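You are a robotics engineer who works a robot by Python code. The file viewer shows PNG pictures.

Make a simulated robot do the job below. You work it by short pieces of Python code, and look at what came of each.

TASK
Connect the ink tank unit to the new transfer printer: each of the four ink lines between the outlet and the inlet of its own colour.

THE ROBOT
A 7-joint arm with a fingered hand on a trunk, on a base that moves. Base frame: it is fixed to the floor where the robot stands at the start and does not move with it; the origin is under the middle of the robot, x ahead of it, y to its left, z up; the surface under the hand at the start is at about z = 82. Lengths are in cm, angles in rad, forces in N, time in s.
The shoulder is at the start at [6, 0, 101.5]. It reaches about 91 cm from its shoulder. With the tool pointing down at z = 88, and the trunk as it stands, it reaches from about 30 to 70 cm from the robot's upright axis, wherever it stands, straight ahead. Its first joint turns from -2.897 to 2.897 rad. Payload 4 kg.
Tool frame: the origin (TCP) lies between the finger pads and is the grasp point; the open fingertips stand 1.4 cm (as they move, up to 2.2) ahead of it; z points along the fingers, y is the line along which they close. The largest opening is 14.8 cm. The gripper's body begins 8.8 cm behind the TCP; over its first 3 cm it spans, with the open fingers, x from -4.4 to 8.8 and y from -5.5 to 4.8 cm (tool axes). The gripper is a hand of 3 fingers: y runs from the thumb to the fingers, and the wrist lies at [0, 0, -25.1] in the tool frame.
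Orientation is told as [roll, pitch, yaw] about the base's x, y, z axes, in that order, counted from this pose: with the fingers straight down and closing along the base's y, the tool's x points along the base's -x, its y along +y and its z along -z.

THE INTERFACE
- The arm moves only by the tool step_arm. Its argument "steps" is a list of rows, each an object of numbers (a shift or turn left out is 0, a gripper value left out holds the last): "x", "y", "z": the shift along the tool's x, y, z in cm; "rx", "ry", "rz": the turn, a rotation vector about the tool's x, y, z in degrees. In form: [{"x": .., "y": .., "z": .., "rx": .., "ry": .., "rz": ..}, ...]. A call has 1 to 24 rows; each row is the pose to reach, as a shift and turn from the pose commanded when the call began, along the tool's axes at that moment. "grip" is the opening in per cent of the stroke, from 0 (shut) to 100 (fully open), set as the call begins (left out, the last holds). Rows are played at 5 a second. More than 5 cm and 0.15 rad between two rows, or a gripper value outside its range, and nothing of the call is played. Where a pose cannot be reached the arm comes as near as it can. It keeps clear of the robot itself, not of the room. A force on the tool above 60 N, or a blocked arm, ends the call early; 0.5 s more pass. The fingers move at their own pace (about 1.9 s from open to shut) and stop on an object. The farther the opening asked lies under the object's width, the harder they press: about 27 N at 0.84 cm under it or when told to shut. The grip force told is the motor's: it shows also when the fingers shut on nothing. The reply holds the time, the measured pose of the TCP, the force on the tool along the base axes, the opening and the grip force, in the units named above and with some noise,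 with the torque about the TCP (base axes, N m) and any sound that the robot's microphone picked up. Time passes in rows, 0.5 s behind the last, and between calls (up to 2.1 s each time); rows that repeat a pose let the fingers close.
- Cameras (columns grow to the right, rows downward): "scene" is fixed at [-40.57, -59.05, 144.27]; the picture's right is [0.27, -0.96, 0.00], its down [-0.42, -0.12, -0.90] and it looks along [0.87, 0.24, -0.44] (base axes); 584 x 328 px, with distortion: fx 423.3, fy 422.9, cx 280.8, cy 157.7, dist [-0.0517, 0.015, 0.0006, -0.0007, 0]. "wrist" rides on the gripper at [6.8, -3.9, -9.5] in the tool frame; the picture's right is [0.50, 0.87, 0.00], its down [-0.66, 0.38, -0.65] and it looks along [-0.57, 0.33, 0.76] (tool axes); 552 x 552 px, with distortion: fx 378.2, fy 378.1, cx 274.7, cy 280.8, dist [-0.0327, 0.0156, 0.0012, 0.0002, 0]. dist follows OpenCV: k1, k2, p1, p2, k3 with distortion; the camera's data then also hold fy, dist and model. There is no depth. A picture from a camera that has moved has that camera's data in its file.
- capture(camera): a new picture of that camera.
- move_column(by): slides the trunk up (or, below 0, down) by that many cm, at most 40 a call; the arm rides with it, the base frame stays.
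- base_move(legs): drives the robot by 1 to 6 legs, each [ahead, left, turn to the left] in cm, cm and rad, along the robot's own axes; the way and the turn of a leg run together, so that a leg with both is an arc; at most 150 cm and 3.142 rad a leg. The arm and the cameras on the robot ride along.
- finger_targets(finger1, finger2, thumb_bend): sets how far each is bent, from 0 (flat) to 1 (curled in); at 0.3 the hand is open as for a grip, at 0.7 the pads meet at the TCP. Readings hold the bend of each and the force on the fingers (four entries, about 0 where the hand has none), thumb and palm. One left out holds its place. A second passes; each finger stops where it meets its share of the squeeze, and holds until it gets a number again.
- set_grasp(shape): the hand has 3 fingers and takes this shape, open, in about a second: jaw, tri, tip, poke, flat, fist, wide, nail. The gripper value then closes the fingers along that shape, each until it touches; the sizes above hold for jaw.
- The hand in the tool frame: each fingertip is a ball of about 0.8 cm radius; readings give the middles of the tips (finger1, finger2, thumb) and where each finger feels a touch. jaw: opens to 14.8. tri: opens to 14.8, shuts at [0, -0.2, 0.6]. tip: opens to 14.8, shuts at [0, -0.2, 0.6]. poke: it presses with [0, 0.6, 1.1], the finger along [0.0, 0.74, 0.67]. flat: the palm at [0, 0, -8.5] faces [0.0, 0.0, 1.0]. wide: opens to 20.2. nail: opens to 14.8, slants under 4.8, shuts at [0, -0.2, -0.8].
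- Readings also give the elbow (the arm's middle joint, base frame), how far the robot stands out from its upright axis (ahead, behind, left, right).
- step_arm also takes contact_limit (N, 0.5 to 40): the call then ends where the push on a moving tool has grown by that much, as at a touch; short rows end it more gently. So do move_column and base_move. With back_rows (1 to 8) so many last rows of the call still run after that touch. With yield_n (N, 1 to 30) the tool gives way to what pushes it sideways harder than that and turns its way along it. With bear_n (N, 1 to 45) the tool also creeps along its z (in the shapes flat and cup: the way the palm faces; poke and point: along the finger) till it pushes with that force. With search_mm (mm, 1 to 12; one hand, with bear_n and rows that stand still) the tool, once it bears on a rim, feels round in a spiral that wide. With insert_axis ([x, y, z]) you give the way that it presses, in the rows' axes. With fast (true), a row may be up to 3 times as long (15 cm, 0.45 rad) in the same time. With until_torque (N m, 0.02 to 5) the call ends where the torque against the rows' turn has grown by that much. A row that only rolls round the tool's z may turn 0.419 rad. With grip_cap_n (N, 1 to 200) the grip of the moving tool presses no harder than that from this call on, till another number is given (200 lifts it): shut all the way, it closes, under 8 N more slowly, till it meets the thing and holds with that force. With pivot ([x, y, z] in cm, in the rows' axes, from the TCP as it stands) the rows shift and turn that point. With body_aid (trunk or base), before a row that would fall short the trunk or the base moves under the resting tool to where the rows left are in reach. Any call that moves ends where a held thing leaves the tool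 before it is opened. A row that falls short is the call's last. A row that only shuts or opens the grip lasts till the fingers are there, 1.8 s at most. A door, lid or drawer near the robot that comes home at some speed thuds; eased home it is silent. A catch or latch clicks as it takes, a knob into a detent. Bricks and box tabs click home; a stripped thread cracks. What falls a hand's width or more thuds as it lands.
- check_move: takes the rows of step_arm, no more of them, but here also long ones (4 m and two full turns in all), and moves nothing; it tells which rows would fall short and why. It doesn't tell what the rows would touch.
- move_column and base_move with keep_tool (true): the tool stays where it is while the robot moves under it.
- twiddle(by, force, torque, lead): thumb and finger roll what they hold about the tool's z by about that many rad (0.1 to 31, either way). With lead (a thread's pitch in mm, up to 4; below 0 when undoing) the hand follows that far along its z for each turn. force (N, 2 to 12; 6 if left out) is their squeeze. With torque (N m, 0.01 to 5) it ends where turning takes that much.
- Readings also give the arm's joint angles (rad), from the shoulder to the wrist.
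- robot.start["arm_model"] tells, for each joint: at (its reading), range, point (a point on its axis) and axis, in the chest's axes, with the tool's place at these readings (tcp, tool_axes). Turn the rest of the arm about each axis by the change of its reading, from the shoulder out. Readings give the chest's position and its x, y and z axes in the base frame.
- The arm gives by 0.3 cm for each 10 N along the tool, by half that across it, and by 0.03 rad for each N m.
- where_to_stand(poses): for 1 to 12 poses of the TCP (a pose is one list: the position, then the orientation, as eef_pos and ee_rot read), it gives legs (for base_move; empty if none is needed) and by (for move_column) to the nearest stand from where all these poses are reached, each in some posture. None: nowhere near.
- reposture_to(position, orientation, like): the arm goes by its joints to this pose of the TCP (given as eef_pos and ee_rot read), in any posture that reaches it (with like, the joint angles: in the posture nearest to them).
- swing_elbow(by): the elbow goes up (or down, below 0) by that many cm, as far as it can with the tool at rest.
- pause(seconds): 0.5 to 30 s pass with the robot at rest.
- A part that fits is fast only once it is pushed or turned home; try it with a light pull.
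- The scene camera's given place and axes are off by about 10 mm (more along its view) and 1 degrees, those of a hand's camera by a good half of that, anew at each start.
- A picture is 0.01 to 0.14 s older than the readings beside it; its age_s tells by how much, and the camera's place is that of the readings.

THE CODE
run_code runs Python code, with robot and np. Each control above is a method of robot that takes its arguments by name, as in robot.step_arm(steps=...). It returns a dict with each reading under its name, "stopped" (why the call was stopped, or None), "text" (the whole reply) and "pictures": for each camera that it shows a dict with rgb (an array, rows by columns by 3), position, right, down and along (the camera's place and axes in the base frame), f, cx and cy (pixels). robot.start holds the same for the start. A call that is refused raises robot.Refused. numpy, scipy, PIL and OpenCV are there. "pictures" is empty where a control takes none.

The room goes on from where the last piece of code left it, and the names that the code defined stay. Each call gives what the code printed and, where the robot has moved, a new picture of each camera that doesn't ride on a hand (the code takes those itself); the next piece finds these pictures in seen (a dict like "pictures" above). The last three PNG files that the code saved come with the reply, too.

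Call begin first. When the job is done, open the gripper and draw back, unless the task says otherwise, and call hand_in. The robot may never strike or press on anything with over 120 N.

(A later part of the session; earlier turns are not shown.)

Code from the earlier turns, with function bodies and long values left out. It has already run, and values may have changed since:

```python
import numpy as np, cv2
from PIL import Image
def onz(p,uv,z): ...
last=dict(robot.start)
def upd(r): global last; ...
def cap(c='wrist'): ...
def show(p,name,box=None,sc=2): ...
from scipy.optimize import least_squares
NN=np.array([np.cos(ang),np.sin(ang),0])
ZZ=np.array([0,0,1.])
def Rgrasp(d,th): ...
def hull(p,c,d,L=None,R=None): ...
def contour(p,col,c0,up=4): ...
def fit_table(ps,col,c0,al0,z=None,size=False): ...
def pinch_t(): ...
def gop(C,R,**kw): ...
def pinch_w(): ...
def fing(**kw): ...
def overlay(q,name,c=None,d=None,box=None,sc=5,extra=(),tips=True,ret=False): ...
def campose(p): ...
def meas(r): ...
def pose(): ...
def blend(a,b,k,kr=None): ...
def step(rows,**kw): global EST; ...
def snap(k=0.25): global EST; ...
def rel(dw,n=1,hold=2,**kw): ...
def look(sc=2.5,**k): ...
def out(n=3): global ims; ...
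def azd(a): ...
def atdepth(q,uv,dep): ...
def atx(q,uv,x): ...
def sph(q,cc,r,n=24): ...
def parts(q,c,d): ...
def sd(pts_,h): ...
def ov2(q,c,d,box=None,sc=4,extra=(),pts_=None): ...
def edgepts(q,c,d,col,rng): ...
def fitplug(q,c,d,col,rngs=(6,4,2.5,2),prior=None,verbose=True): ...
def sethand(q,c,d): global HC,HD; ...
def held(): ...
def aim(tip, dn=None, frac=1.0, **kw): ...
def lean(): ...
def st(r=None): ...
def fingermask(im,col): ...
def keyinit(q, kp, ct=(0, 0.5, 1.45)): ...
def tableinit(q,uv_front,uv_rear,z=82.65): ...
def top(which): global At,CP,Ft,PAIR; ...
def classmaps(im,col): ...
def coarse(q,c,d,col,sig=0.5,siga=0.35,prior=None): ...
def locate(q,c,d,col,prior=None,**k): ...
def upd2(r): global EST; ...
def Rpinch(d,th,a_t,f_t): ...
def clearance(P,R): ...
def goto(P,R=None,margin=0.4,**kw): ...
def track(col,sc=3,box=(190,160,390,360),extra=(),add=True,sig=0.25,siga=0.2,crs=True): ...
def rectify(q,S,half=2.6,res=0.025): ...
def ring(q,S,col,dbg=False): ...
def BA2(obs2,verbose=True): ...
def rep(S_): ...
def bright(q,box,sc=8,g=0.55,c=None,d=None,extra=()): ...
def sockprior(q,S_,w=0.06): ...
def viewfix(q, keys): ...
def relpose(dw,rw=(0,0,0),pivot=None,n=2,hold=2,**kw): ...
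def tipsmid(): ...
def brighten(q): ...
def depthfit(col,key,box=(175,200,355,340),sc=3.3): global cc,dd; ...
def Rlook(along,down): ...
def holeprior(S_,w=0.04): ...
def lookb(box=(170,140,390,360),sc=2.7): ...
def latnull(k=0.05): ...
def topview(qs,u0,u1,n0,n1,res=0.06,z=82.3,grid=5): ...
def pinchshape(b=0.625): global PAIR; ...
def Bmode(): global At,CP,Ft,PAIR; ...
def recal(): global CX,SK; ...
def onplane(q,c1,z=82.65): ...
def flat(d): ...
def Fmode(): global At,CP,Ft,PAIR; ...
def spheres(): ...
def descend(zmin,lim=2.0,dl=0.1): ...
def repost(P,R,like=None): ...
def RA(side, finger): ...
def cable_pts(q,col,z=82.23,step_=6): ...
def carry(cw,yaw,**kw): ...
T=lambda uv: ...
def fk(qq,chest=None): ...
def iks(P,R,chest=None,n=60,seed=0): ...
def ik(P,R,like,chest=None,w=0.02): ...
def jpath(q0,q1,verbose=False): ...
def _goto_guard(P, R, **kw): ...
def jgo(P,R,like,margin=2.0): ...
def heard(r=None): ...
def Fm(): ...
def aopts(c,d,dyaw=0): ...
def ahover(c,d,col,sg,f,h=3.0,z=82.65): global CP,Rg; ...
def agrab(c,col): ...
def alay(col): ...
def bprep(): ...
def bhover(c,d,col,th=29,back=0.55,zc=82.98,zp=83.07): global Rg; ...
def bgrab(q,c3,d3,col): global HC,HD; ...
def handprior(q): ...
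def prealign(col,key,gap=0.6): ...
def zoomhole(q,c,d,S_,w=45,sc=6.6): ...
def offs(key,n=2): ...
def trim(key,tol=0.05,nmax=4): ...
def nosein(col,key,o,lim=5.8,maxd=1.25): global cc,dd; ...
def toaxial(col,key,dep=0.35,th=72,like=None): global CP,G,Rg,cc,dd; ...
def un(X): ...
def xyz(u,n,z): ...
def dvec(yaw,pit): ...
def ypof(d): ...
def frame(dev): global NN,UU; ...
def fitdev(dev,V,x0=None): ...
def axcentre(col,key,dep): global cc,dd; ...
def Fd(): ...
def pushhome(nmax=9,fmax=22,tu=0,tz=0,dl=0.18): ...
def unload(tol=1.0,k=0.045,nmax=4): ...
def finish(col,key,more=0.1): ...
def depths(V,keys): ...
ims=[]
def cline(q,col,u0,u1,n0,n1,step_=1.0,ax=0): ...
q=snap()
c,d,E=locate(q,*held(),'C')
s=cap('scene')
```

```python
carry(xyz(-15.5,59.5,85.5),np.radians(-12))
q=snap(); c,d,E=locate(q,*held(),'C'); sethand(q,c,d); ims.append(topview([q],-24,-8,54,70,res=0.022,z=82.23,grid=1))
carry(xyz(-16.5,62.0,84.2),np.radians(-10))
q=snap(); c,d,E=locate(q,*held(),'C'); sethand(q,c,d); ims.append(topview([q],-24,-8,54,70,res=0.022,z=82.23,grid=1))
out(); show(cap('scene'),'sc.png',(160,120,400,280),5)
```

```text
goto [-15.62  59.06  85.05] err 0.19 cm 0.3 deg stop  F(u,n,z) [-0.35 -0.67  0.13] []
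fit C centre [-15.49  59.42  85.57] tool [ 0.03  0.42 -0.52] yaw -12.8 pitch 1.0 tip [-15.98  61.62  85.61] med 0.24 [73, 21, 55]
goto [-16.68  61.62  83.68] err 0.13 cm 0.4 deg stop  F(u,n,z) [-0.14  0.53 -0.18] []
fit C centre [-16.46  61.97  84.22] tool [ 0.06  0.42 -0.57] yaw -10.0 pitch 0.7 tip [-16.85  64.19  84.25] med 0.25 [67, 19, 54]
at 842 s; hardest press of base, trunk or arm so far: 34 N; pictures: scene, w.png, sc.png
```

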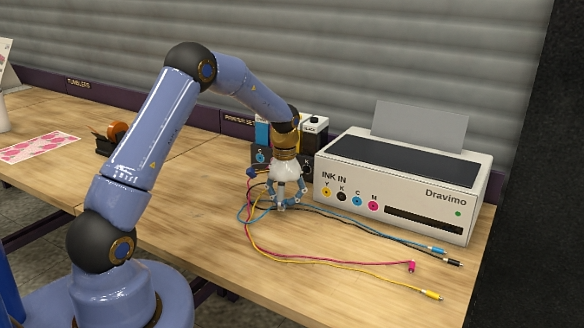

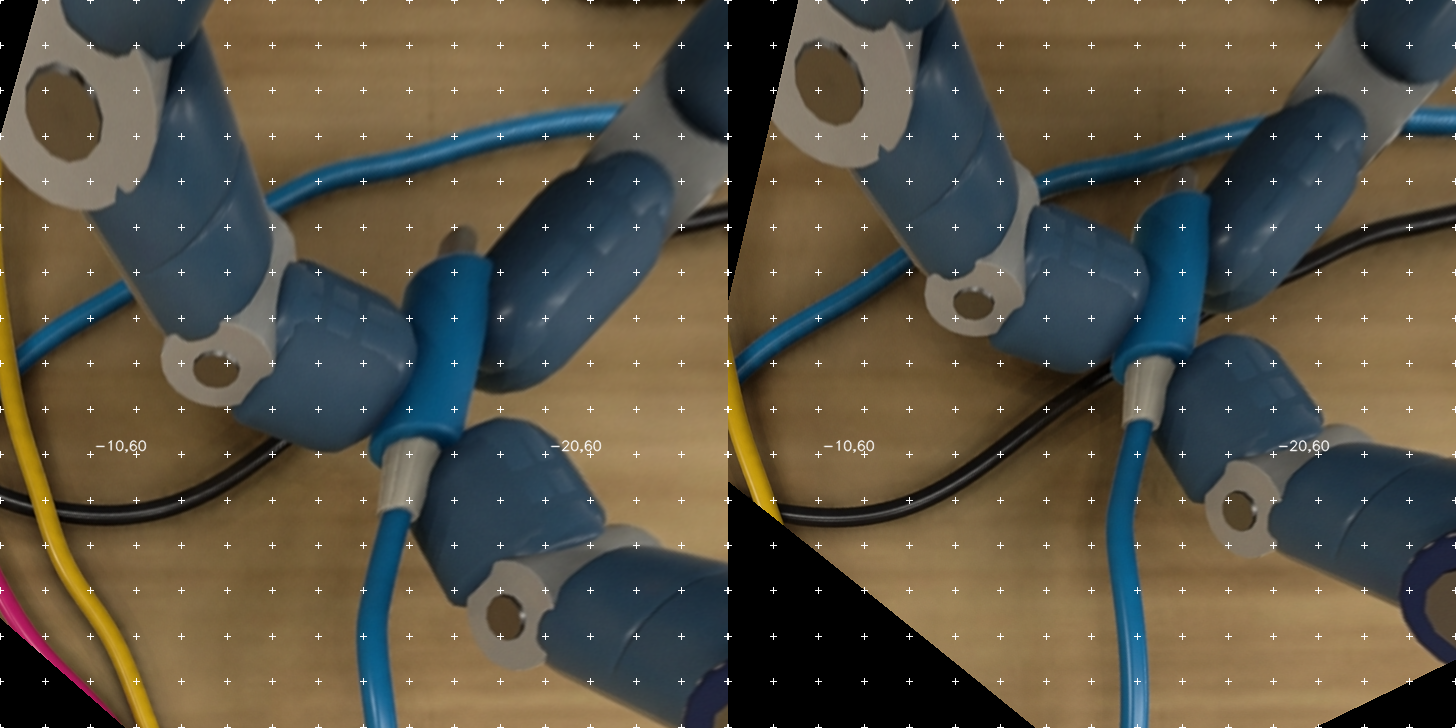

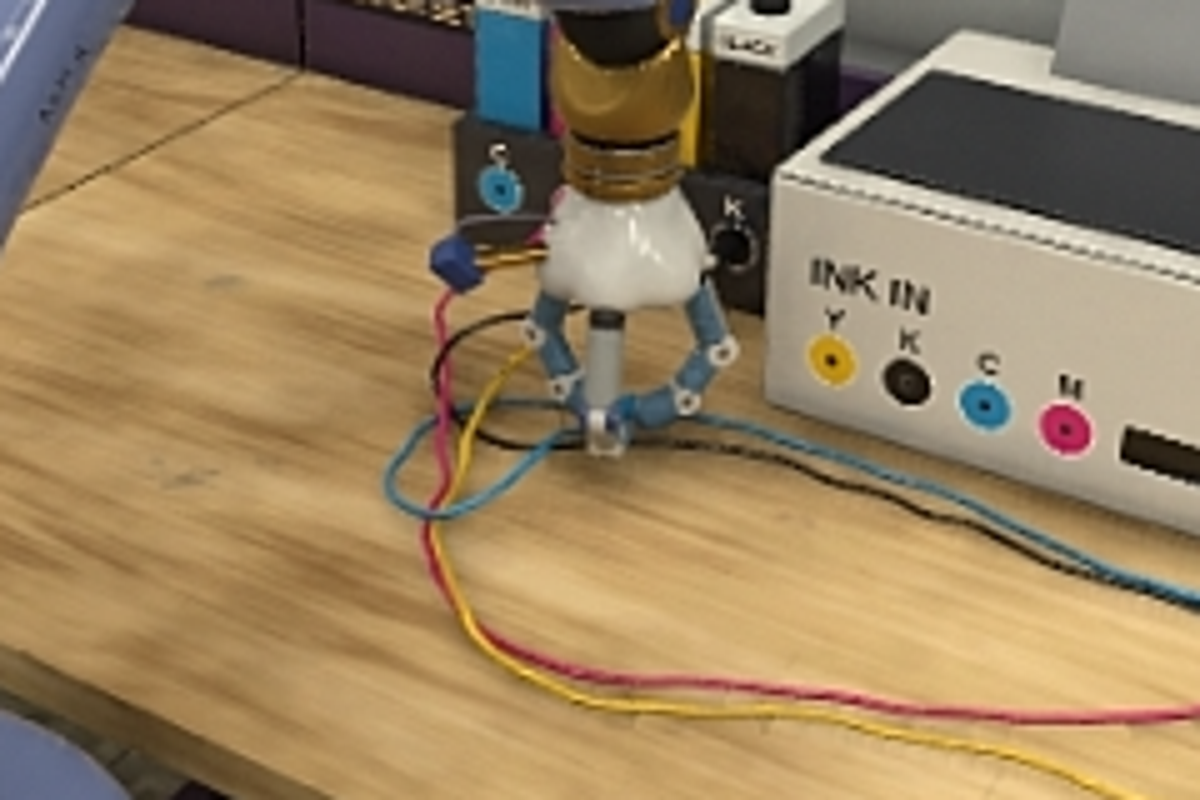

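```python
rel(-NN*0.1)
q,c1,d1=alay('C'); out()
```

```text
touch True [-16.26  61.63  83.1 ] [-16.54  61.93  82.87]
fit C centre [-16.12  61.24  82.95] tool [ 0.62 -0.08  1.22] yaw 22.7 pitch -5.9 tip [-15.26  63.3   82.71] med 0.22 [148, 0, 74]
on plane [-16.11  61.22  82.98]
at 850 s; hardest press of base, trunk or arm so far: 34 N; pictures: scene, w.png
```

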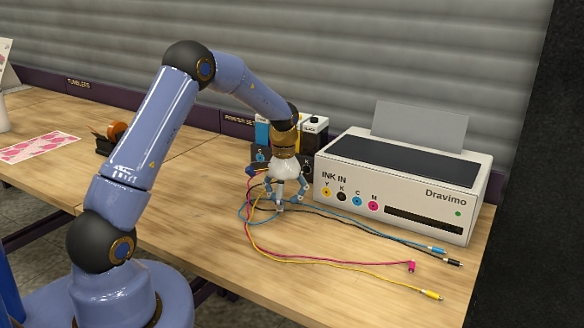

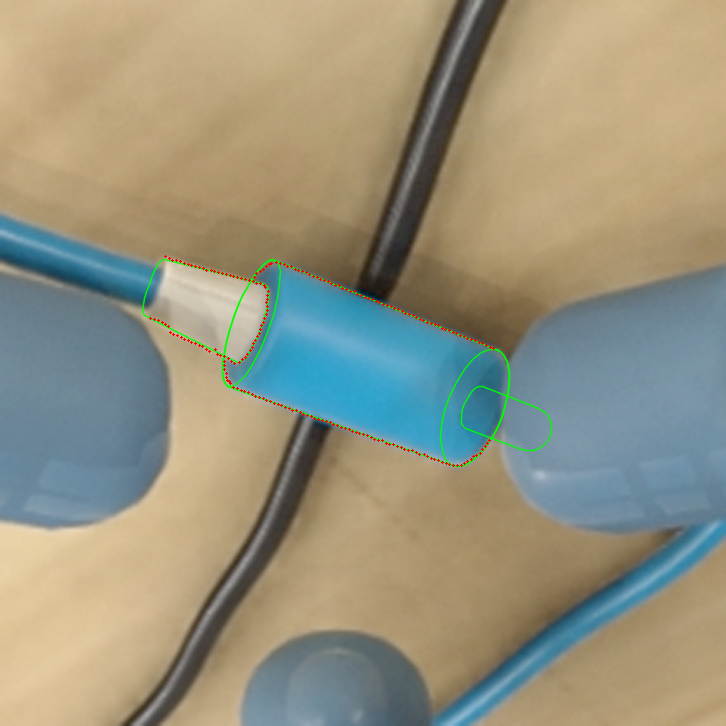

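```python
bprep()
q,c3,d3=bhover(onplane(q,c1,82.98),d1,'C',th=27,back=0.6,zp=83.12); out()
```

```text
goto [-16.67  61.53  89.17] err 0.10 cm 0.1 deg stop  F(u,n,z) [ 0.34 -0.64 -0.01] []
{'finger1': 0.625, 'finger2': 0.625, 'thumb_bend': 1.0} -> [0.62, 0.62, 1.0] [[1.98, 1.1, 0.62], [-1.88, 1.17, 0.58], [0.02, 2.76, -3.71]] [0.1, 0.0, 0.1, 0.0, 0.0, 0.0] gf 0.1 F [0.4, 0.6, 0.7] None
goto [-16.68  59.84  86.7 ] err 0.07 cm 0.1 deg stop  F(u,n,z) [0.59 0.16 0.02] []
fit C centre [-16.01  61.26  82.89] tool [ 0.06 -0.27  4.15] yaw 22.7 pitch -6.7 tip [-15.14  63.33  82.62] med 0.23 [135, 13, 55]
on plane [-15.98  61.17  82.98]
goto [-16.56  59.79  84.44] err 0.14 cm 0.2 deg stop  F(u,n,z) [-0.08  0.22 -0.72] []
fit C centre [-15.96  61.24  82.93] tool [0.01 0.72 2.02] yaw 23.0 pitch -6.8 tip [-15.08  63.29  82.66] med 0.24 [109, 0, 62]
on plane [-15.94  61.17  82.98]
goto [-16.52  59.79  83.34] err 0.15 cm 0.1 deg stop  F(u,n,z) [-0.16  0.5   0.23] []
t 860.4 pinch [-16.17  60.6   83.15] F [-0.16  0.5   0.23] op 3.61 gf 0.0 tips [[1.98, 1.1, 0.62], [-1.88, 1.17, 0.58], [-0.01, 2.79, -3.98]] ff [0.0, 0.1, 0.0, 0.1, 0.0, 0.0] touch None stop  []
fit C centre [-16.05  61.27  82.88] tool [-0.12  1.17  1.16] yaw 22.9 pitch -7.1 tip [-15.18  63.33  82.6 ] med 0.23 [112, 8, 66]
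[0.471, 0.463, 0.283, 2.08, 0.571, 0.272, -1.159] [-19.42  27.65 130.  ]
at 860 s; hardest press of base, trunk or arm so far: 34 N; pictures: scene, w.png
```

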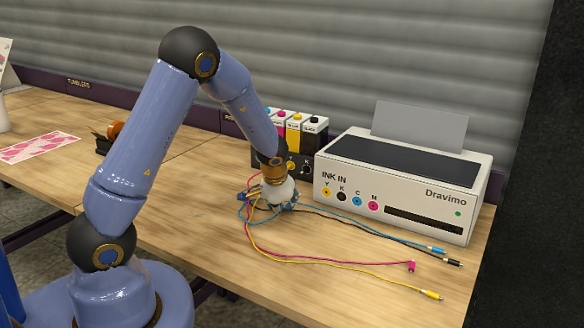

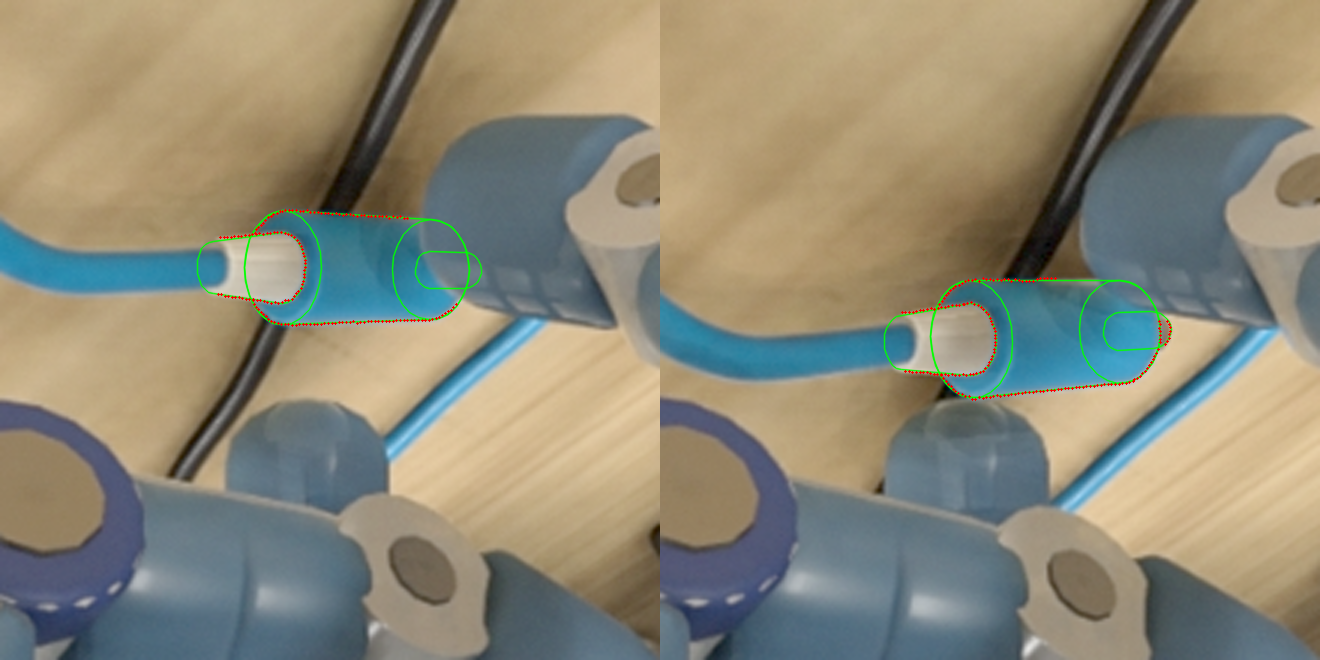

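```python
bgrab(q,c3,d3,'C'); out(); print(last['joint angles'])
```

```text
{'finger1': 0.73, 'finger2': 0.73} -> [0.67, 0.71, 1.0] [[1.22, 0.67, 0.7], [-0.7, 0.04, 0.39], [-0.01, 2.79, -3.98]] [5.9, 6.6, 0.0, 0.0, 0.1, 0.0] gf 6.3 F [-0.6, 1.6, 5.5] None
t 862.4 pinch [-16.19  60.61  83.17] F [1.93 0.36 3.67] op 3.76 gf 6.5 tips [[1.01, 0.57, 0.74], [-0.78, 0.06, 0.49], [0.01, 2.76, -4.02]] ff [5.9, 6.1, 0.1, 0.0, 0.0, 0.0] touch [[0.58, 0.44, 0.59], [-0.55, 0.25, 0.62], None] stop  []
t 864.9 pinch [-16.18  60.6   84.66] F [-0.39 -0.43 -0.38] op 3.9 gf 6.4 tips [[1.08, 0.07, 0.56], [-0.89, 0.46, 0.73], [0.01, 2.76, -4.02]] ff [6.2, 6.5, 0.0, 0.0, 0.0, 0.0] touch [[0.53, 0.25, 0.58], [-0.67, 0.31, 0.6], None] stop  []
fit C centre [-16.3   60.32  84.21] tool [-0.01  0.24  0.87] yaw 25.3 pitch -11.6 tip [-15.36  62.32  83.76] med 0.23 [22, 4, 57]
[-0.01  0.24  0.87] [0.04 0.78 0.62]
[0.463, 0.426, 0.267, 2.077, 0.559, 0.312, -1.136]
at 866 s; hardest press of base, trunk or arm so far: 34 N; pictures: scene, w.png
```

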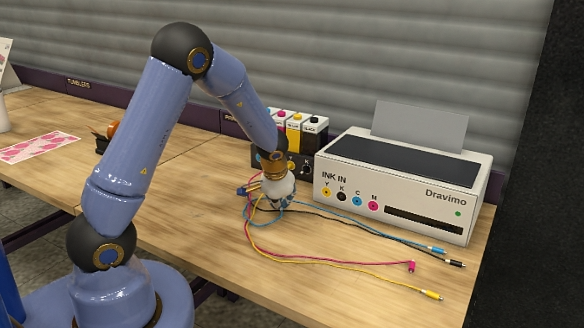

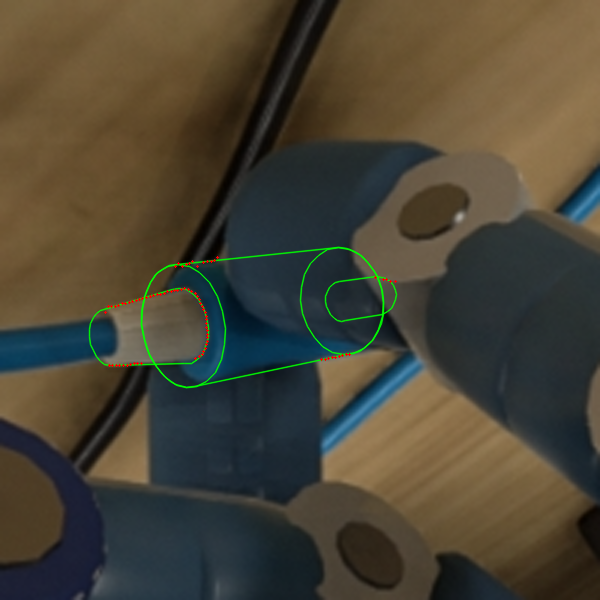

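```python
goto(pose()[0]+ZZ*2); st()
q=snap(); q2=brighten(q)
for pr,nm in ((None,'free'),(handprior(q),'prior')):
    c,d,E=fitplug(q2,*held(),'C',rngs=(4,3,2,2),prior=pr); print(nm,q['R'].T@d)
    ims.append(ov2(q2,c,d,(205,215,345,325),6,pts_=E))
out()
```

```text
goto [-16.53  59.76  86.88] err 0.06 cm 0.1 deg stop  F(u,n,z) [-0.15 -0.14  0.3 ] []
t 866.3 pinch [-16.19  60.59  86.67] F [-0.15 -0.14  0.3 ] op 3.87 gf 5.2 tips [[0.89, 0.01, 0.49], [-0.77, 0.46, 0.75], [0.01, 2.76, -4.02]] ff [5.1, 5.1, 0.0, 0.0, 0.0, 0.1] touch [[0.37, 0.1, 0.76], [-0.62, 0.38, 0.82], None] stop  []
fit C centre [-16.42  60.54  86.16] tool [-0.17  0.37  1.03] yaw 27.3 pitch -7.2 tip [-15.39  62.52  85.88] med 0.22 [5, 3, 22]
free [0.08 0.82 0.56]
fit C centre [-16.34  60.29  86.35] tool [-0.01  0.28  0.78] yaw 26.6 pitch -7.8 tip [-15.34  62.28  86.04] med 0.19 [6, 3, 24]
prior [0.07 0.82 0.57]
at 866 s; hardest press of base, trunk or arm so far: 34 N; pictures: scene, w.png
```

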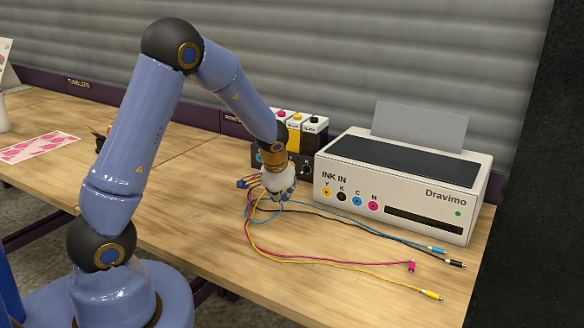

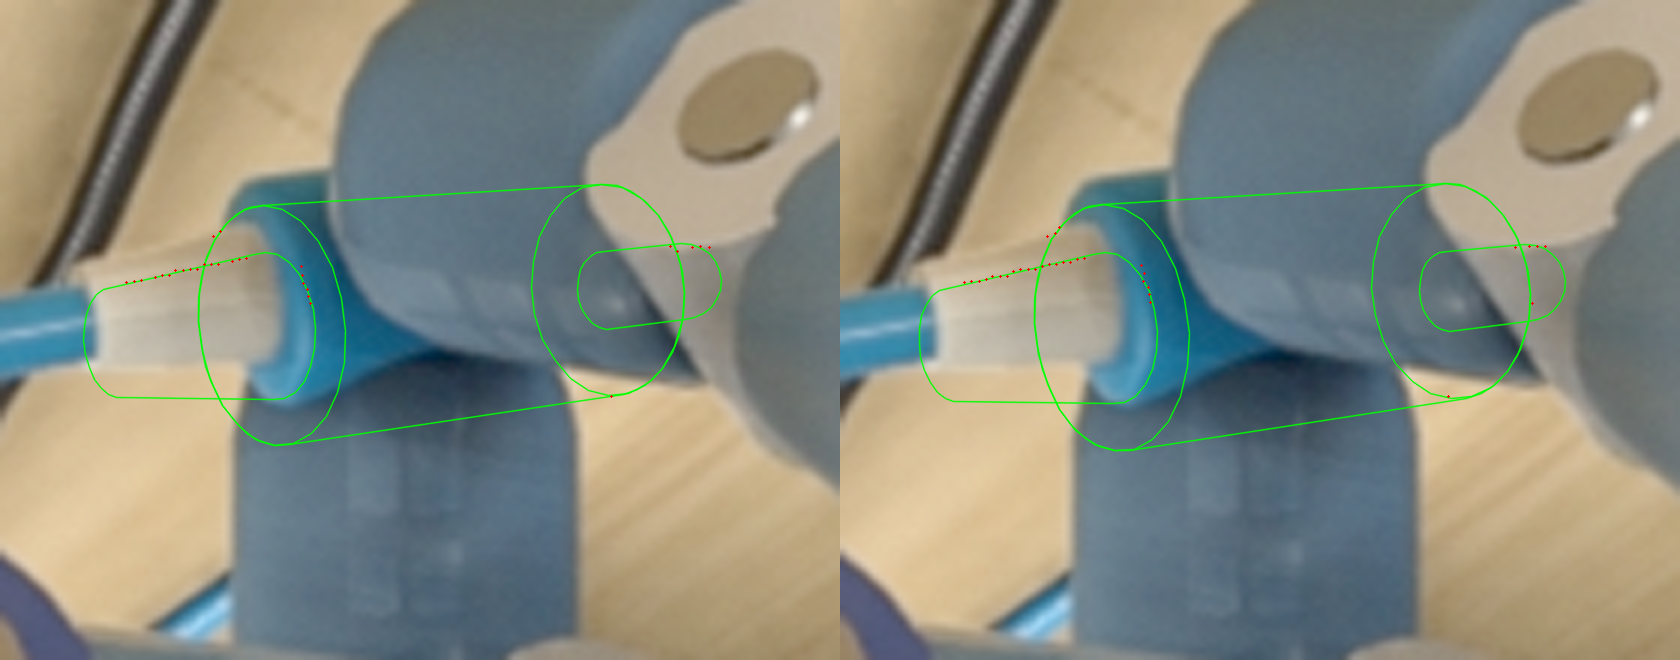

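```python
P,R=pose()
r=rel(-ZZ*2.9+0.75*flat(d3),n=2,hold=1); st()
q=snap(); ims.append(ov2(brighten(q),None,None,(170,160,390,380),3))
out()
```

```text
t 867.2 pinch [-15.9   61.29  83.78] F [-0.3  -0.33  0.  ] op 3.84 gf 5.3 tips [[0.94, -0.12, 0.4], [-0.77, 0.46, 0.75], [0.01, 2.76, -4.02]] ff [5.4, 5.1, 0.0, 0.0, 0.0, 0.1] touch [[0.4, 0.05, 0.81], [-0.62, 0.45, 0.76], None] stop  []
at 867 s; hardest press of base, trunk or arm so far: 34 N; pictures: scene, w.png
```

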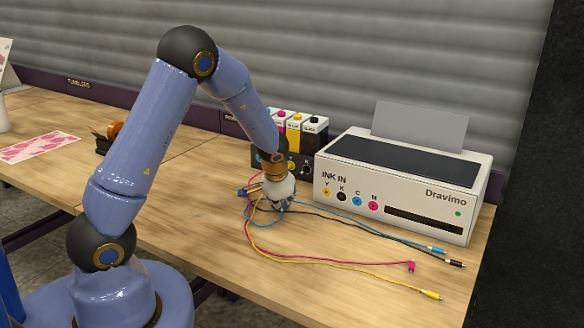

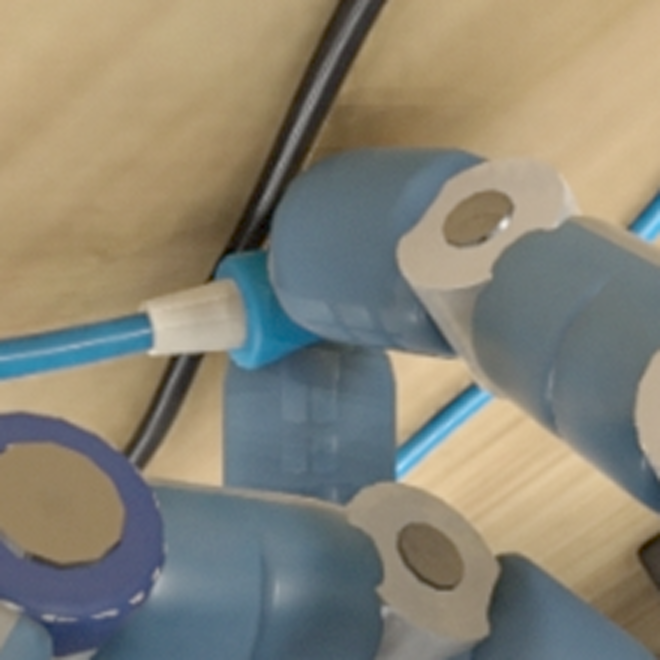

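```python
a=onz(q,(251.7,240),82.23); b=onz(q,(233.3,283.3),82.23); print(un(a),un(b))
rear=atx(q,(251.7,263.3),0.0); print('rear',un(rear) if np.linalg.norm(rear)>20 else rear)
if np.linalg.norm(rear)<20: rear=q['P']+q['R']@rear
dd_=q['R']@np.array([0.12,0.74,0.66]); cen=rear+1.3*dd_; print('cen',un(cen),np.degrees(ypof(dd_)))
t_=flat(a-b); nrm=np.cross(ZZ,t_); nrm*=np.sign(nrm@dd_); off=(cen-a)@nrm; print('centre ahead of line',off)
rel(-nrm*(off-0.05),n=1,hold=0)
r=rel(-ZZ*min(0.7,max(0,cen[2]-83.0)),n=3,hold=1,contact_limit=1.5); st()
fing(finger1=0.625,finger2=0.625)
rel(ZZ*1.2,n=2)
q=snap(); c1=cen-nrm*off; c1[2]=82.98
c1,d1,E=locate(q,c1,flat(dd_),'C'); ims.append(ov2(brighten(q),c1,d1,(170,140,390,360),3,pts_=E)); out()
```

```text
[-16.27  60.46  82.23] [-18.19  61.72  82.23]
rear [-16.45  59.93  83.43]
cen [-15.83  61.01  83.1 ] [ 29.93 -14.68]
centre ahead of line 0.7085966099242489
t 868.9 pinch [-16.21  60.75  83.71] F [-0.14  0.25  0.1 ] op 3.86 gf 5.8 tips [[0.94, -0.12, 0.4], [-0.77, 0.46, 0.75], [0.01, 2.76, -4.02]] ff [5.4, 5.2, 0.1, 0.0, 0.0, 0.0] touch [[0.36, 0.01, 0.81], [-0.57, 0.38, 0.83], None] stop  []
{'finger1': 0.625, 'finger2': 0.625} -> [0.62, 0.62, 1.0] [[2.04, 1.09, 0.63], [-2.02, 1.1, 0.63], [-0.01, 2.84, -3.89]] [0.0, 0.1, 0.1, 0.1, 0.0, 0.0] gf 0.0 F [0.5, 0.7, -0.1] None
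fit C centre [-15.98  61.02  82.87] tool [0.1  0.03 2.61] yaw 27.6 pitch -10.5 tip [-14.95  62.98  82.46] med 0.23 [123, 0, 61]
at 871 s; hardest press of base, trunk or arm so far: 34 N; pictures: scene, w.png
```

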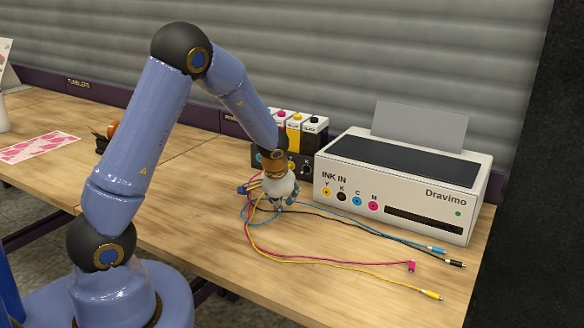

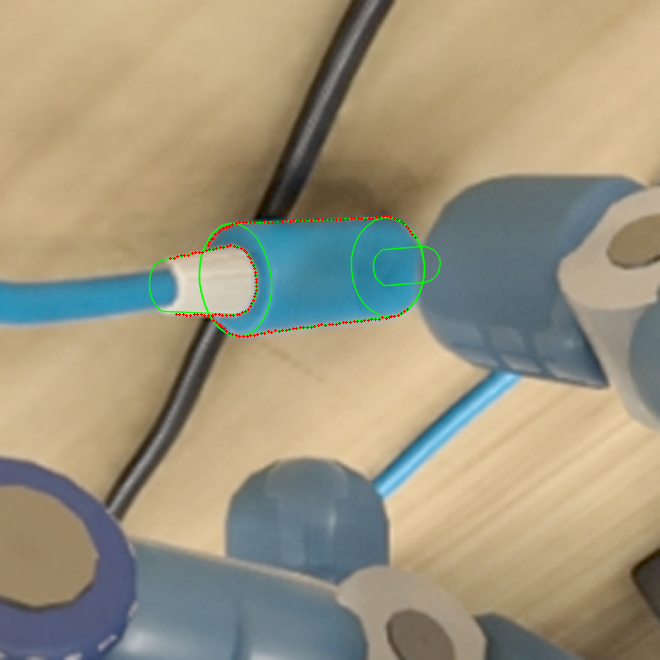

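```python
def linex(q,col,c,d,rad=3.0):
    p=cable_pts(q,col); X=np.array([xyz(*v) for v in p]); r_=X-c; f=flat(d); l=np.cross(ZZ,f)
    al=r_@f; la=r_@l; m=(np.abs(la)>1.2)&(np.abs(la)<rad)&(np.abs(al)<rad)
    s=least_squares(lambda x:x[0]+x[1]*la[m]-al[m],[0,0],loss='cauchy',f_scale=0.15)
    print('line: ahead of centre %.2f, slope %.2f, n=%d left %d'%(*s.x,m.sum(),(la[m]>0).sum())); return s.x
x=linex(q,'K',c1,d1)
f=flat(d1); Rg=Rgrasp(d1,27); X=c1+f*x[0]
tm=np.array([0,1.1,0.62])
goto(np.array([X[0],X[1],84.0])-Rg@tm,Rg)
r=rel(-ZZ*1.0,n=10,hold=1,contact_limit=1.5); st(); print(un(tipsmid()))
rel(f*0.85,n=4,hold=1); st()
rel(ZZ*1.6,n=2)
q=snap(); c1,d1,E=locate(q,c1,d1,'C'); x=linex(q,'K',c1,d1); ims.append(ov2(brighten(q),c1,d1,(170,140,390,360),3,pts_=E)); out()
```

```text
line: ahead of centre -0.53, slope -0.04, n=70 left 44
goto [-16.81  59.44  84.05] err 0.16 cm 0.5 deg stop  F(u,n,z) [ 0.74  0.07 -0.02] []
t 874.1 pinch [-16.38  60.27  83.05] F [-0.03 -0.1   1.7 ] op 3.6 gf 0.0 tips [[1.89, 1.05, 0.54], [-1.98, 1.16, 0.66], [0.04, 2.85, -3.83]] ff [0.0, 0.1, 0.0, 0.0, 0.0, 0.0] touch None stop stopped in row 10: the force on the tool changed by as much as was ask []
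[-16.25  60.61  83.24]
t 875.2 pinch [-16.    61.03  83.03] F [0.59 0.97 0.7 ] op 3.64 gf 0.1 tips [[1.89, 1.05, 0.54], [-2.01, 1.12, 0.64], [0.04, 2.85, -3.83]] ff [0.0, 0.0, 0.1, 0.1, 0.1, 0.0] touch None stop  []
fit C centre [-15.86  61.11  82.86] tool [ 0.05 -0.01  2.27] yaw 27.2 pitch -10.5 tip [-14.85  63.07  82.45] med 0.23 [126, 0, 63]
line: ahead of centre -0.57, slope -0.08, n=88 left 51
at 876 s; hardest press of base, trunk or arm so far: 34 N; pictures: scene, w.png
```

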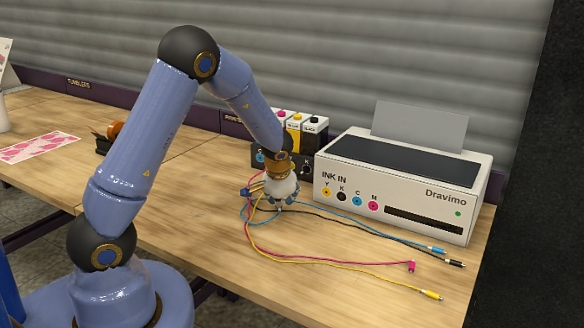

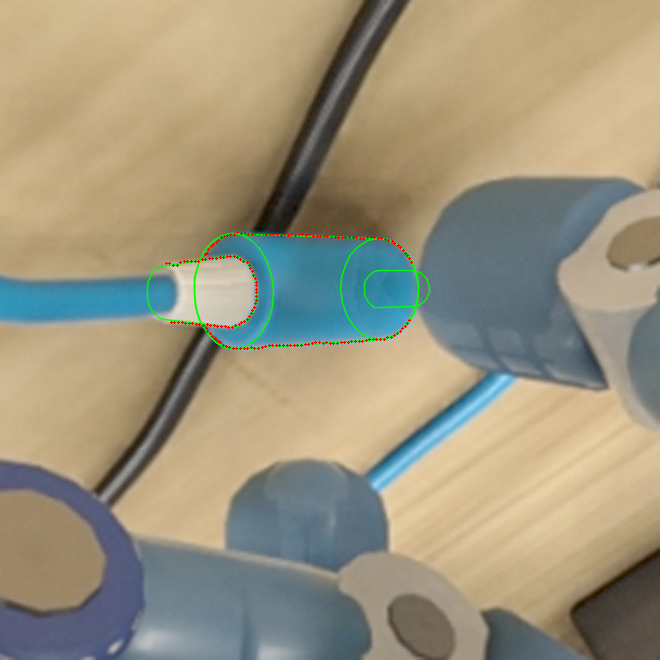

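```python
f=flat(d1); X=c1+f*(x[0]-1.05)
goto(np.array([X[0],X[1],83.8])-Rg@tm,Rg)
r=rel(-ZZ*1.1,n=10,hold=1,contact_limit=1.2); st(); print(un(tipsmid()))
rel(ZZ*0.05+f*1.05,n=5,hold=1); st()
rel(-f*0.2+ZZ*1.8,n=2)
q=snap(); c1,d1,E=locate(q,c1,d1,'C'); x=linex(q,'K',c1,d1); ims.append(ov2(brighten(q),c1,d1,(170,140,390,360),3,pts_=E)); out()
```

```text
goto [-17.19  58.55  83.85] err 0.20 cm 0.1 deg stop  F(u,n,z) [-0.16  0.    0.04] []
t 879.5 pinch [-16.73  59.28  82.81] F [-0.51  0.04  0.1 ] op 3.61 gf 0.3 tips [[2.18, 1.14, 0.55], [-2.04, 1.29, 0.58], [0.04, 2.85, -3.83]] ff [0.0, 0.5, 0.1, 0.0, 0.1, 0.0] touch [None, [-2.15, 0.66, 1.47], None] stop stopped in row 9: the force on the tool changed by as much as was aske []
[-16.46  59.64  83.08]
t 880.9 pinch [-16.26  60.25  82.87] F [-0.57 -0.88  1.1 ] op 3.6 gf 0.1 tips [[1.98, 1.16, 0.62], [-2.04, 1.29, 0.58], [0.04, 2.85, -3.83]] ff [0.0, 0.0, 0.1, 0.0, 0.1, 0.1] touch None stop  []
fit C centre [-15.43  61.54  82.98] tool [0.15 1.48 2.91] yaw 30.5 pitch -5.7 tip [-14.29  63.47  82.75] med 0.19 [65, 0, 56]
line: ahead of centre 0.27, slope 0.43, n=102 left 58
at 882 s; hardest press of base, trunk or arm so far: 34 N; pictures: scene, w.png
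```

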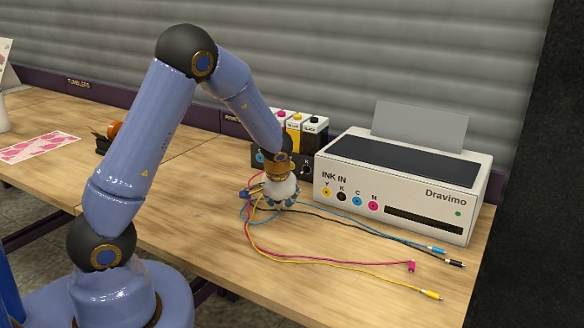

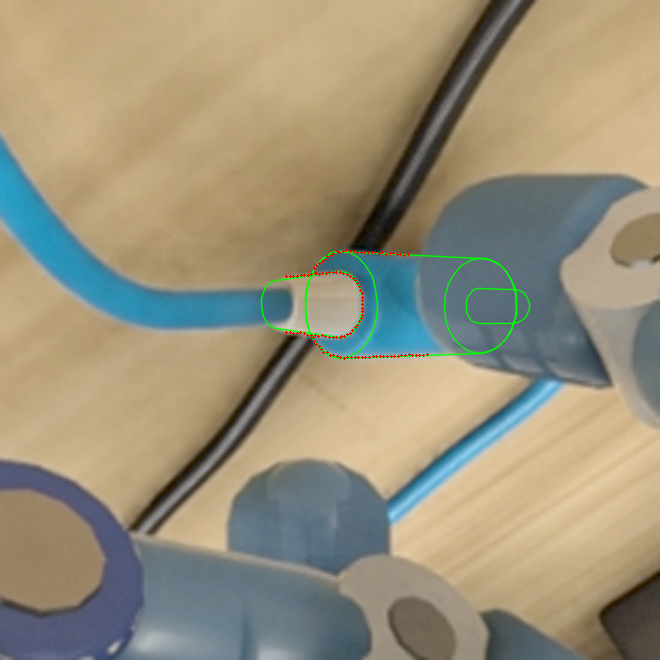

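```python
q,c3,d3=bhover(c1,d1,'C',th=26,back=0.7,zp=83.05); x=linex(q,'K',c3,d3); out()
```

```text
goto [-16.24  60.17  86.71] err 0.18 cm 0.3 deg stop  F(u,n,z) [ 0.05 -0.52  0.12] []
fit C centre [-15.51  61.63  82.74] tool [-0.05 -0.2   4.3 ] yaw 27.6 pitch -8.0 tip [-14.48  63.61  82.43] med 0.24 [132, 11, 53]
on plane [-15.48  61.38  82.98]
goto [-16.22  59.97  84.38] err 0.26 cm 0.2 deg stop  F(u,n,z) [ 0.2   0.1  -0.08] []
fit C centre [-15.54  61.63  82.83] tool [-0.2   0.98  2.24] yaw 27.8 pitch -8.3 tip [-14.5  63.6  82.5] med 0.22 [102, 0, 59]
on plane [-15.51  61.42  82.98]
goto [-16.25  60.01  83.28] err 0.07 cm 0.2 deg stop  F(u,n,z) [ 0.36 -0.   -0.13] []
t 884.6 pinch [-15.84  60.81  83.06] F [ 0.36 -0.   -0.13] op 3.63 gf 0.1 tips [[1.95, 1.04, 0.65], [-2.04, 1.29, 0.58], [0.04, 2.85, -3.83]] ff [0.0, 0.0, 0.0, 0.0, 0.1, 0.1] touch None stop  []
fit C centre [-15.63  61.6   82.86] tool [-0.16  1.35  1.16] yaw 27.7 pitch -8.4 tip [-14.59  63.57  82.53] med 0.21 [107, 9, 64]
[0.485, 0.485, 0.295, 2.04, 0.506, 0.33, -1.18] [-19.83  28.02 129.27]
line: ahead of centre -0.89, slope -0.08, n=36 left 14
at 885 s; hardest press of base, trunk or arm so far: 34 N; pictures: scene, w.png
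```

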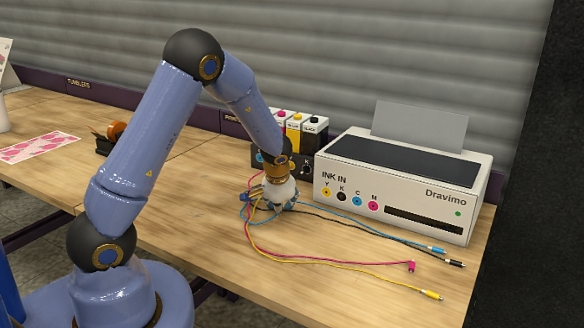

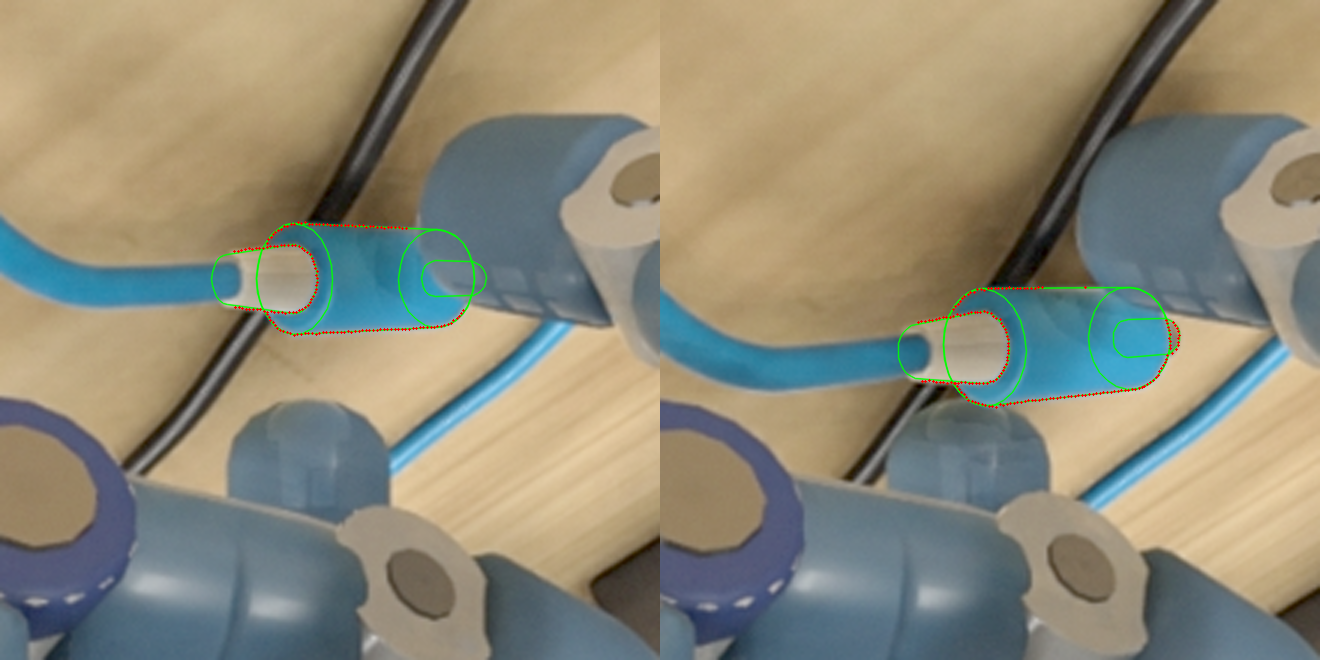

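```python
goto(pose()[0]+ZZ*6)
upd(robot.set_grasp(shape='nail')); step([{}]*8,grip=17,grip_cap_n=200)
c0=onplane(q,c3,82.9); d0=flat(d3)
aopts(c0,d0)
gop(c0+ZZ*7,RA(np.cross(ZZ,d0),'f1'))
q,c1,d1=ahover(c0,d3,'C',1,'f1',3.5,z=82.9); x=linex(q,'K',c1,d1)
q,c1,d1=ahover(c1,d3,'C',1,'f1',1.6,z=82.9); x=linex(q,'K',c1,d1)
ims.append(topview([q],-23,-10,55,68,res=0.0219,z=82.23,grid=1)[:594,:594])
out()
```

```text
goto [-16.29  60.01  89.32] err 0.35 cm 0.0 deg stop  F(u,n,z) [ 0.05 -0.31 -0.06] []
1 f1 q [ 0.11  0.68  0.04  1.59 -0.04  0.87 -1.06] e 0.000 clear 4.4 f2mid-printer cam at [-15.72  53.94  91.6 ]
1 f2 q [ 0.41  0.73  0.47  1.59 -0.39  0.92 -2.9 ] e 0.000 clear 2.2 cam-printer cam at [-23.01  65.39  91.6 ]
1 th q [-0.2   0.71 -0.4   1.59  0.33  0.9   0.77] e 0.000 clear 4.4 f1mid-printer cam at [-9.45 65.98 91.6 ]
-1 f1 q [-0.36  0.76 -0.62  1.62  0.52  0.94  1.7 ] e 0.000 clear 2.9 cam-printer cam at [-15.51  69.14  91.6 ]
-1 f2 q [-0.06  0.67 -0.18  1.62  0.15  0.87 -0.13] e 0.000 clear 5.4 f2mid-printer cam at [-8.22 57.69 91.6 ]
-1 th q [ 0.26  0.68  0.27  1.62 -0.22  0.87 -1.95] e 0.000 clear 5.4 thmid-printer cam at [-21.78  57.1   91.6 ]
goto [-16.21  61.17  90.5 ] err 0.11 cm 0.2 deg stop  F(u,n,z) [-0.12  0.24  0.25] []
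goto [-16.06  61.77  85.6 ] err 0.21 cm 0.3 deg stop  F(u,n,z) [ 0.28  0.01 -0.19] []
fit C centre [-15.61  61.42  82.98] tool [0.57 0.21 2.55] yaw 27.1 pitch -8.7 tip [-14.59  63.4   82.64] med 0.23 [122, 0, 67]
on plane [-15.6   61.47  82.9 ]
line: ahead of centre -0.75, slope -0.09, n=97 left 66
goto [-16.05  61.7   83.7 ] err 0.13 cm 0.3 deg stop  F(u,n,z) [ 0.08  0.21 -0.89] []
fit C centre [-15.55  61.4   82.99] tool [0.49 0.24 0.76] yaw 27.0 pitch -8.9 tip [-14.54  63.38  82.64] med 0.22 [118, 9, 77]
on plane [-15.55  61.47  82.9 ]
line: ahead of centre -0.68, slope -0.05, n=83 left 79
at 895 s; hardest press of base, trunk or arm so far: 34 N; pictures: scene, w.png
```

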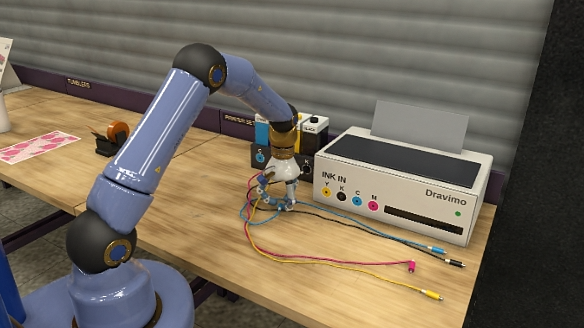

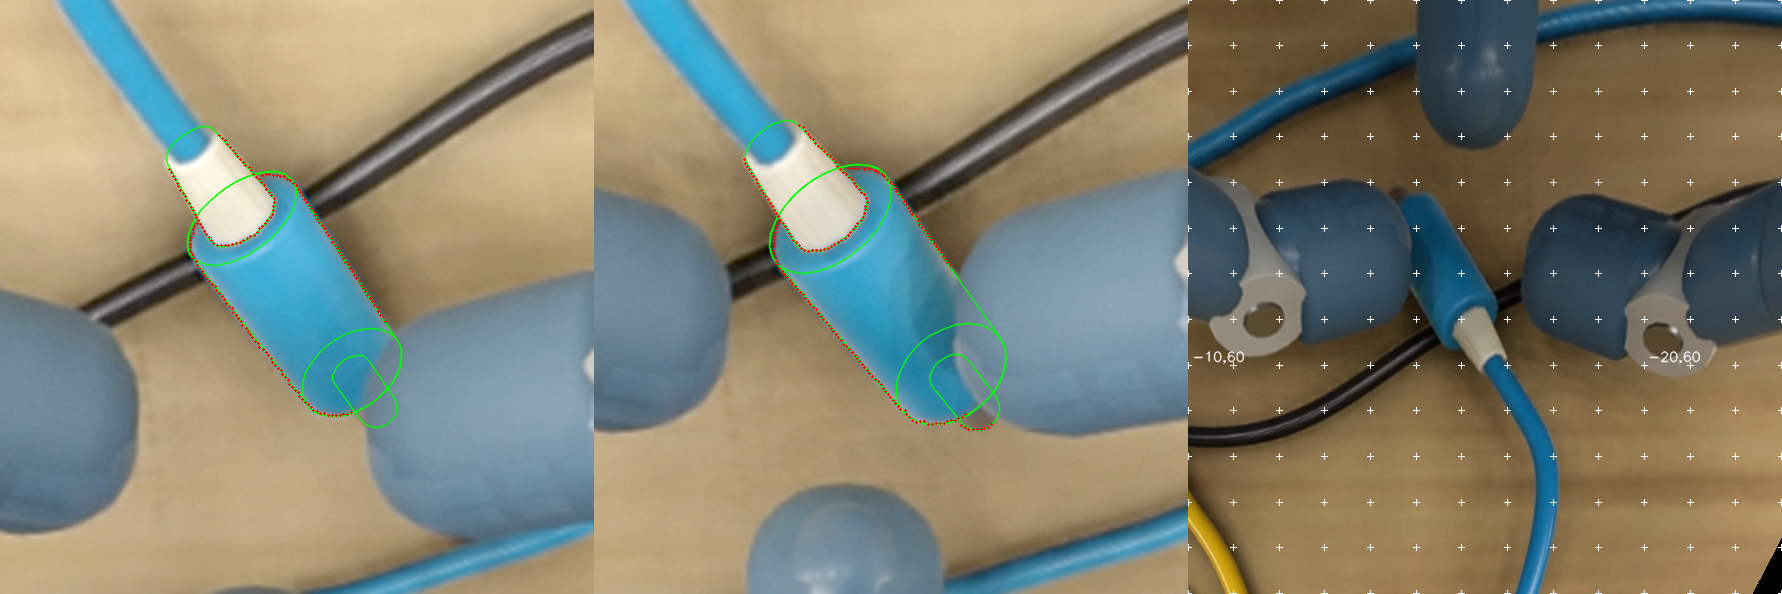

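```python
gop(np.array([*(c1+0.1*d1)[:2],83.8]),Rg)
t=descend(82.9,1.5,0.1); print('touch',t,un(pinch_w()))
step([{}]*8,grip=0,grip_cap_n=6,bear_n=1.5); st()
rel(ZZ*1.4,n=2); st()
q=snap(); c,d,E=locate(q,pinch_w(),d1,'C'); sethand(q,c,d); ims.append(ov2(brighten(q),c,d,(170,140,390,360),3,pts_=E))
ims.append(topview([q],-24,-9.5,54,68.5,res=0.0219,z=82.23,grid=1)[:660,:660]); out()
```

```text
goto [-15.95  61.79  83.  ] err 0.15 cm 0.3 deg stop  F(u,n,z) [-0.13  0.17  0.21] []
touch False [-15.47  61.56  82.9 ]
t 901.2 pinch [-15.48  61.61  82.79] F [-0.65  0.34  1.57] op 1.19 gf 6.2 tips [[1.3, 0.65, -0.79], [-1.2, 0.54, -1.01], [-0.08, -1.24, -0.93]] ff [6.5, 5.1, 0.0, 0.0, 1.7, 0.1] touch [[1.04, 0.38, -0.81], [-0.66, 0.51, -1.03], [0.34, -0.92, -0.91]] stop  []
t 902.1 pinch [-15.5   61.58  84.18] F [-0.36  0.38 -0.26] op 1.18 gf 6.9 tips [[1.3, 0.65, -0.79], [-1.2, 0.54, -1.01], [-0.08, -1.24, -0.93]] ff [5.7, 4.7, 0.0, 0.1, 1.6, 0.0] touch [[0.9, 0.34, -0.76], [-0.52, 0.55, -1.0], [0.38, -0.95, -0.89]] stop  []
fit C centre [-15.84  61.21  84.32] tool [ 0.55 -0.25 -0.94] yaw 20.9 pitch -10.1 tip [-15.04  63.28  83.92] med 0.16 [48, 9, 78]
at 902 s; hardest press of base, trunk or arm so far: 34 N; pictures: scene, w.png
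```

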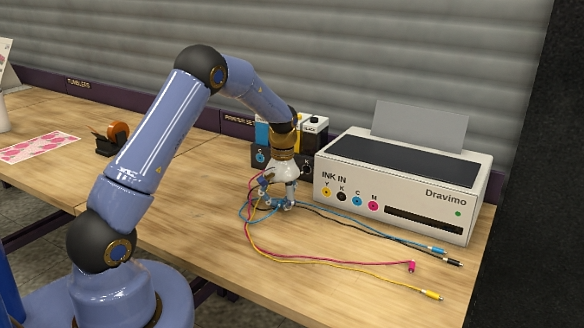

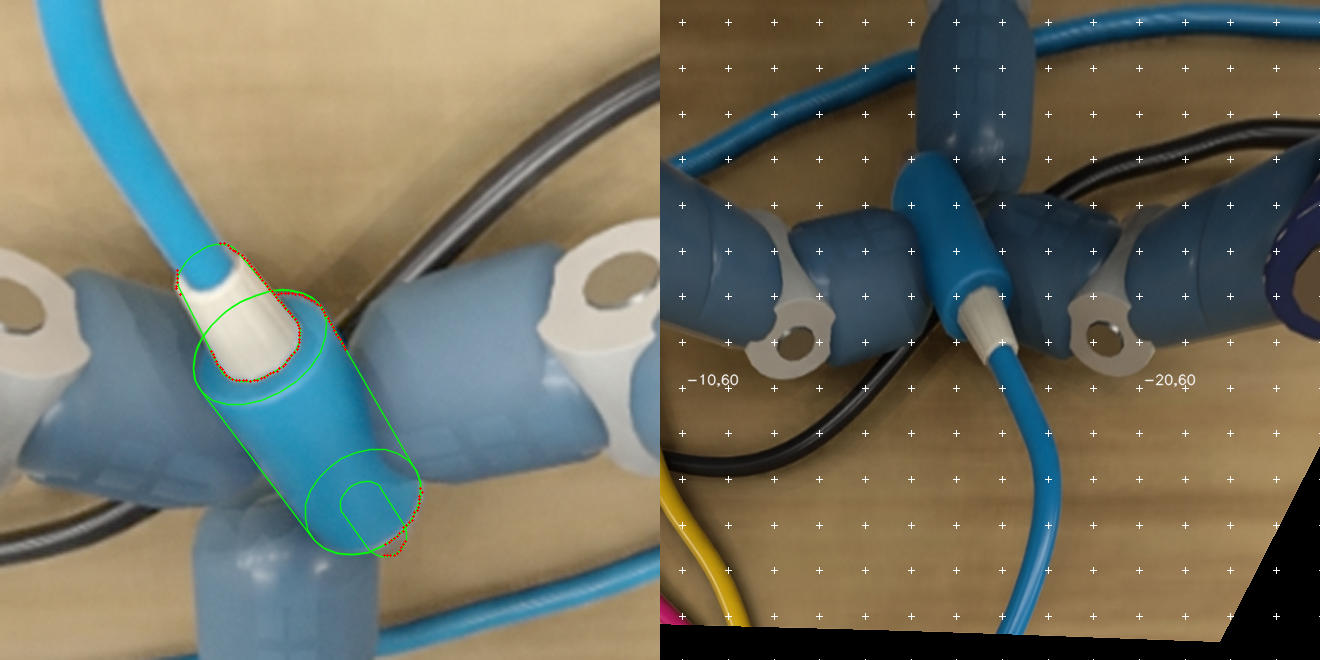

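```python
carry(xyz(-16.3,58.2,85.2),np.radians(8))
q=snap(); c,d,E=locate(q,*held(),'C'); sethand(q,c,d)
ims.append(topview([q],-25,-9,53,69,res=0.02,z=82.23,grid=1))
carry(xyz(-14.3,61.0,85.2),np.radians(0))
q=snap(); c,d,E=locate(q,*held(),'C'); sethand(q,c,d)
ims.append(topview([q],-25,-9,53,69,res=0.02,z=82.23,grid=1)); out()
```

```text
goto [-16.51  58.76  84.25] err 0.18 cm 0.6 deg stop  F(u,n,z) [-0.05 -0.3  -0.53] []
fit C centre [-16.35  58.19  85.17] tool [ 0.55 -0.26 -0.94] yaw 7.4 pitch -9.8 tip [-16.06  60.39  84.79] med 0.24 [54, 10, 80]
goto [-14.59  61.54  84.26] err 0.10 cm 0.2 deg stop  F(u,n,z) [-0.01  0.66  0.34] []
fit C centre [-14.24  61.    85.14] tool [ 0.59 -0.25 -0.89] yaw 0.1 pitch -9.9 tip [-14.23  63.21  84.75] med 0.22 [50, 11, 81]
at 904 s; hardest press of base, trunk or arm so far: 34 N; pictures: scene, w.png
```

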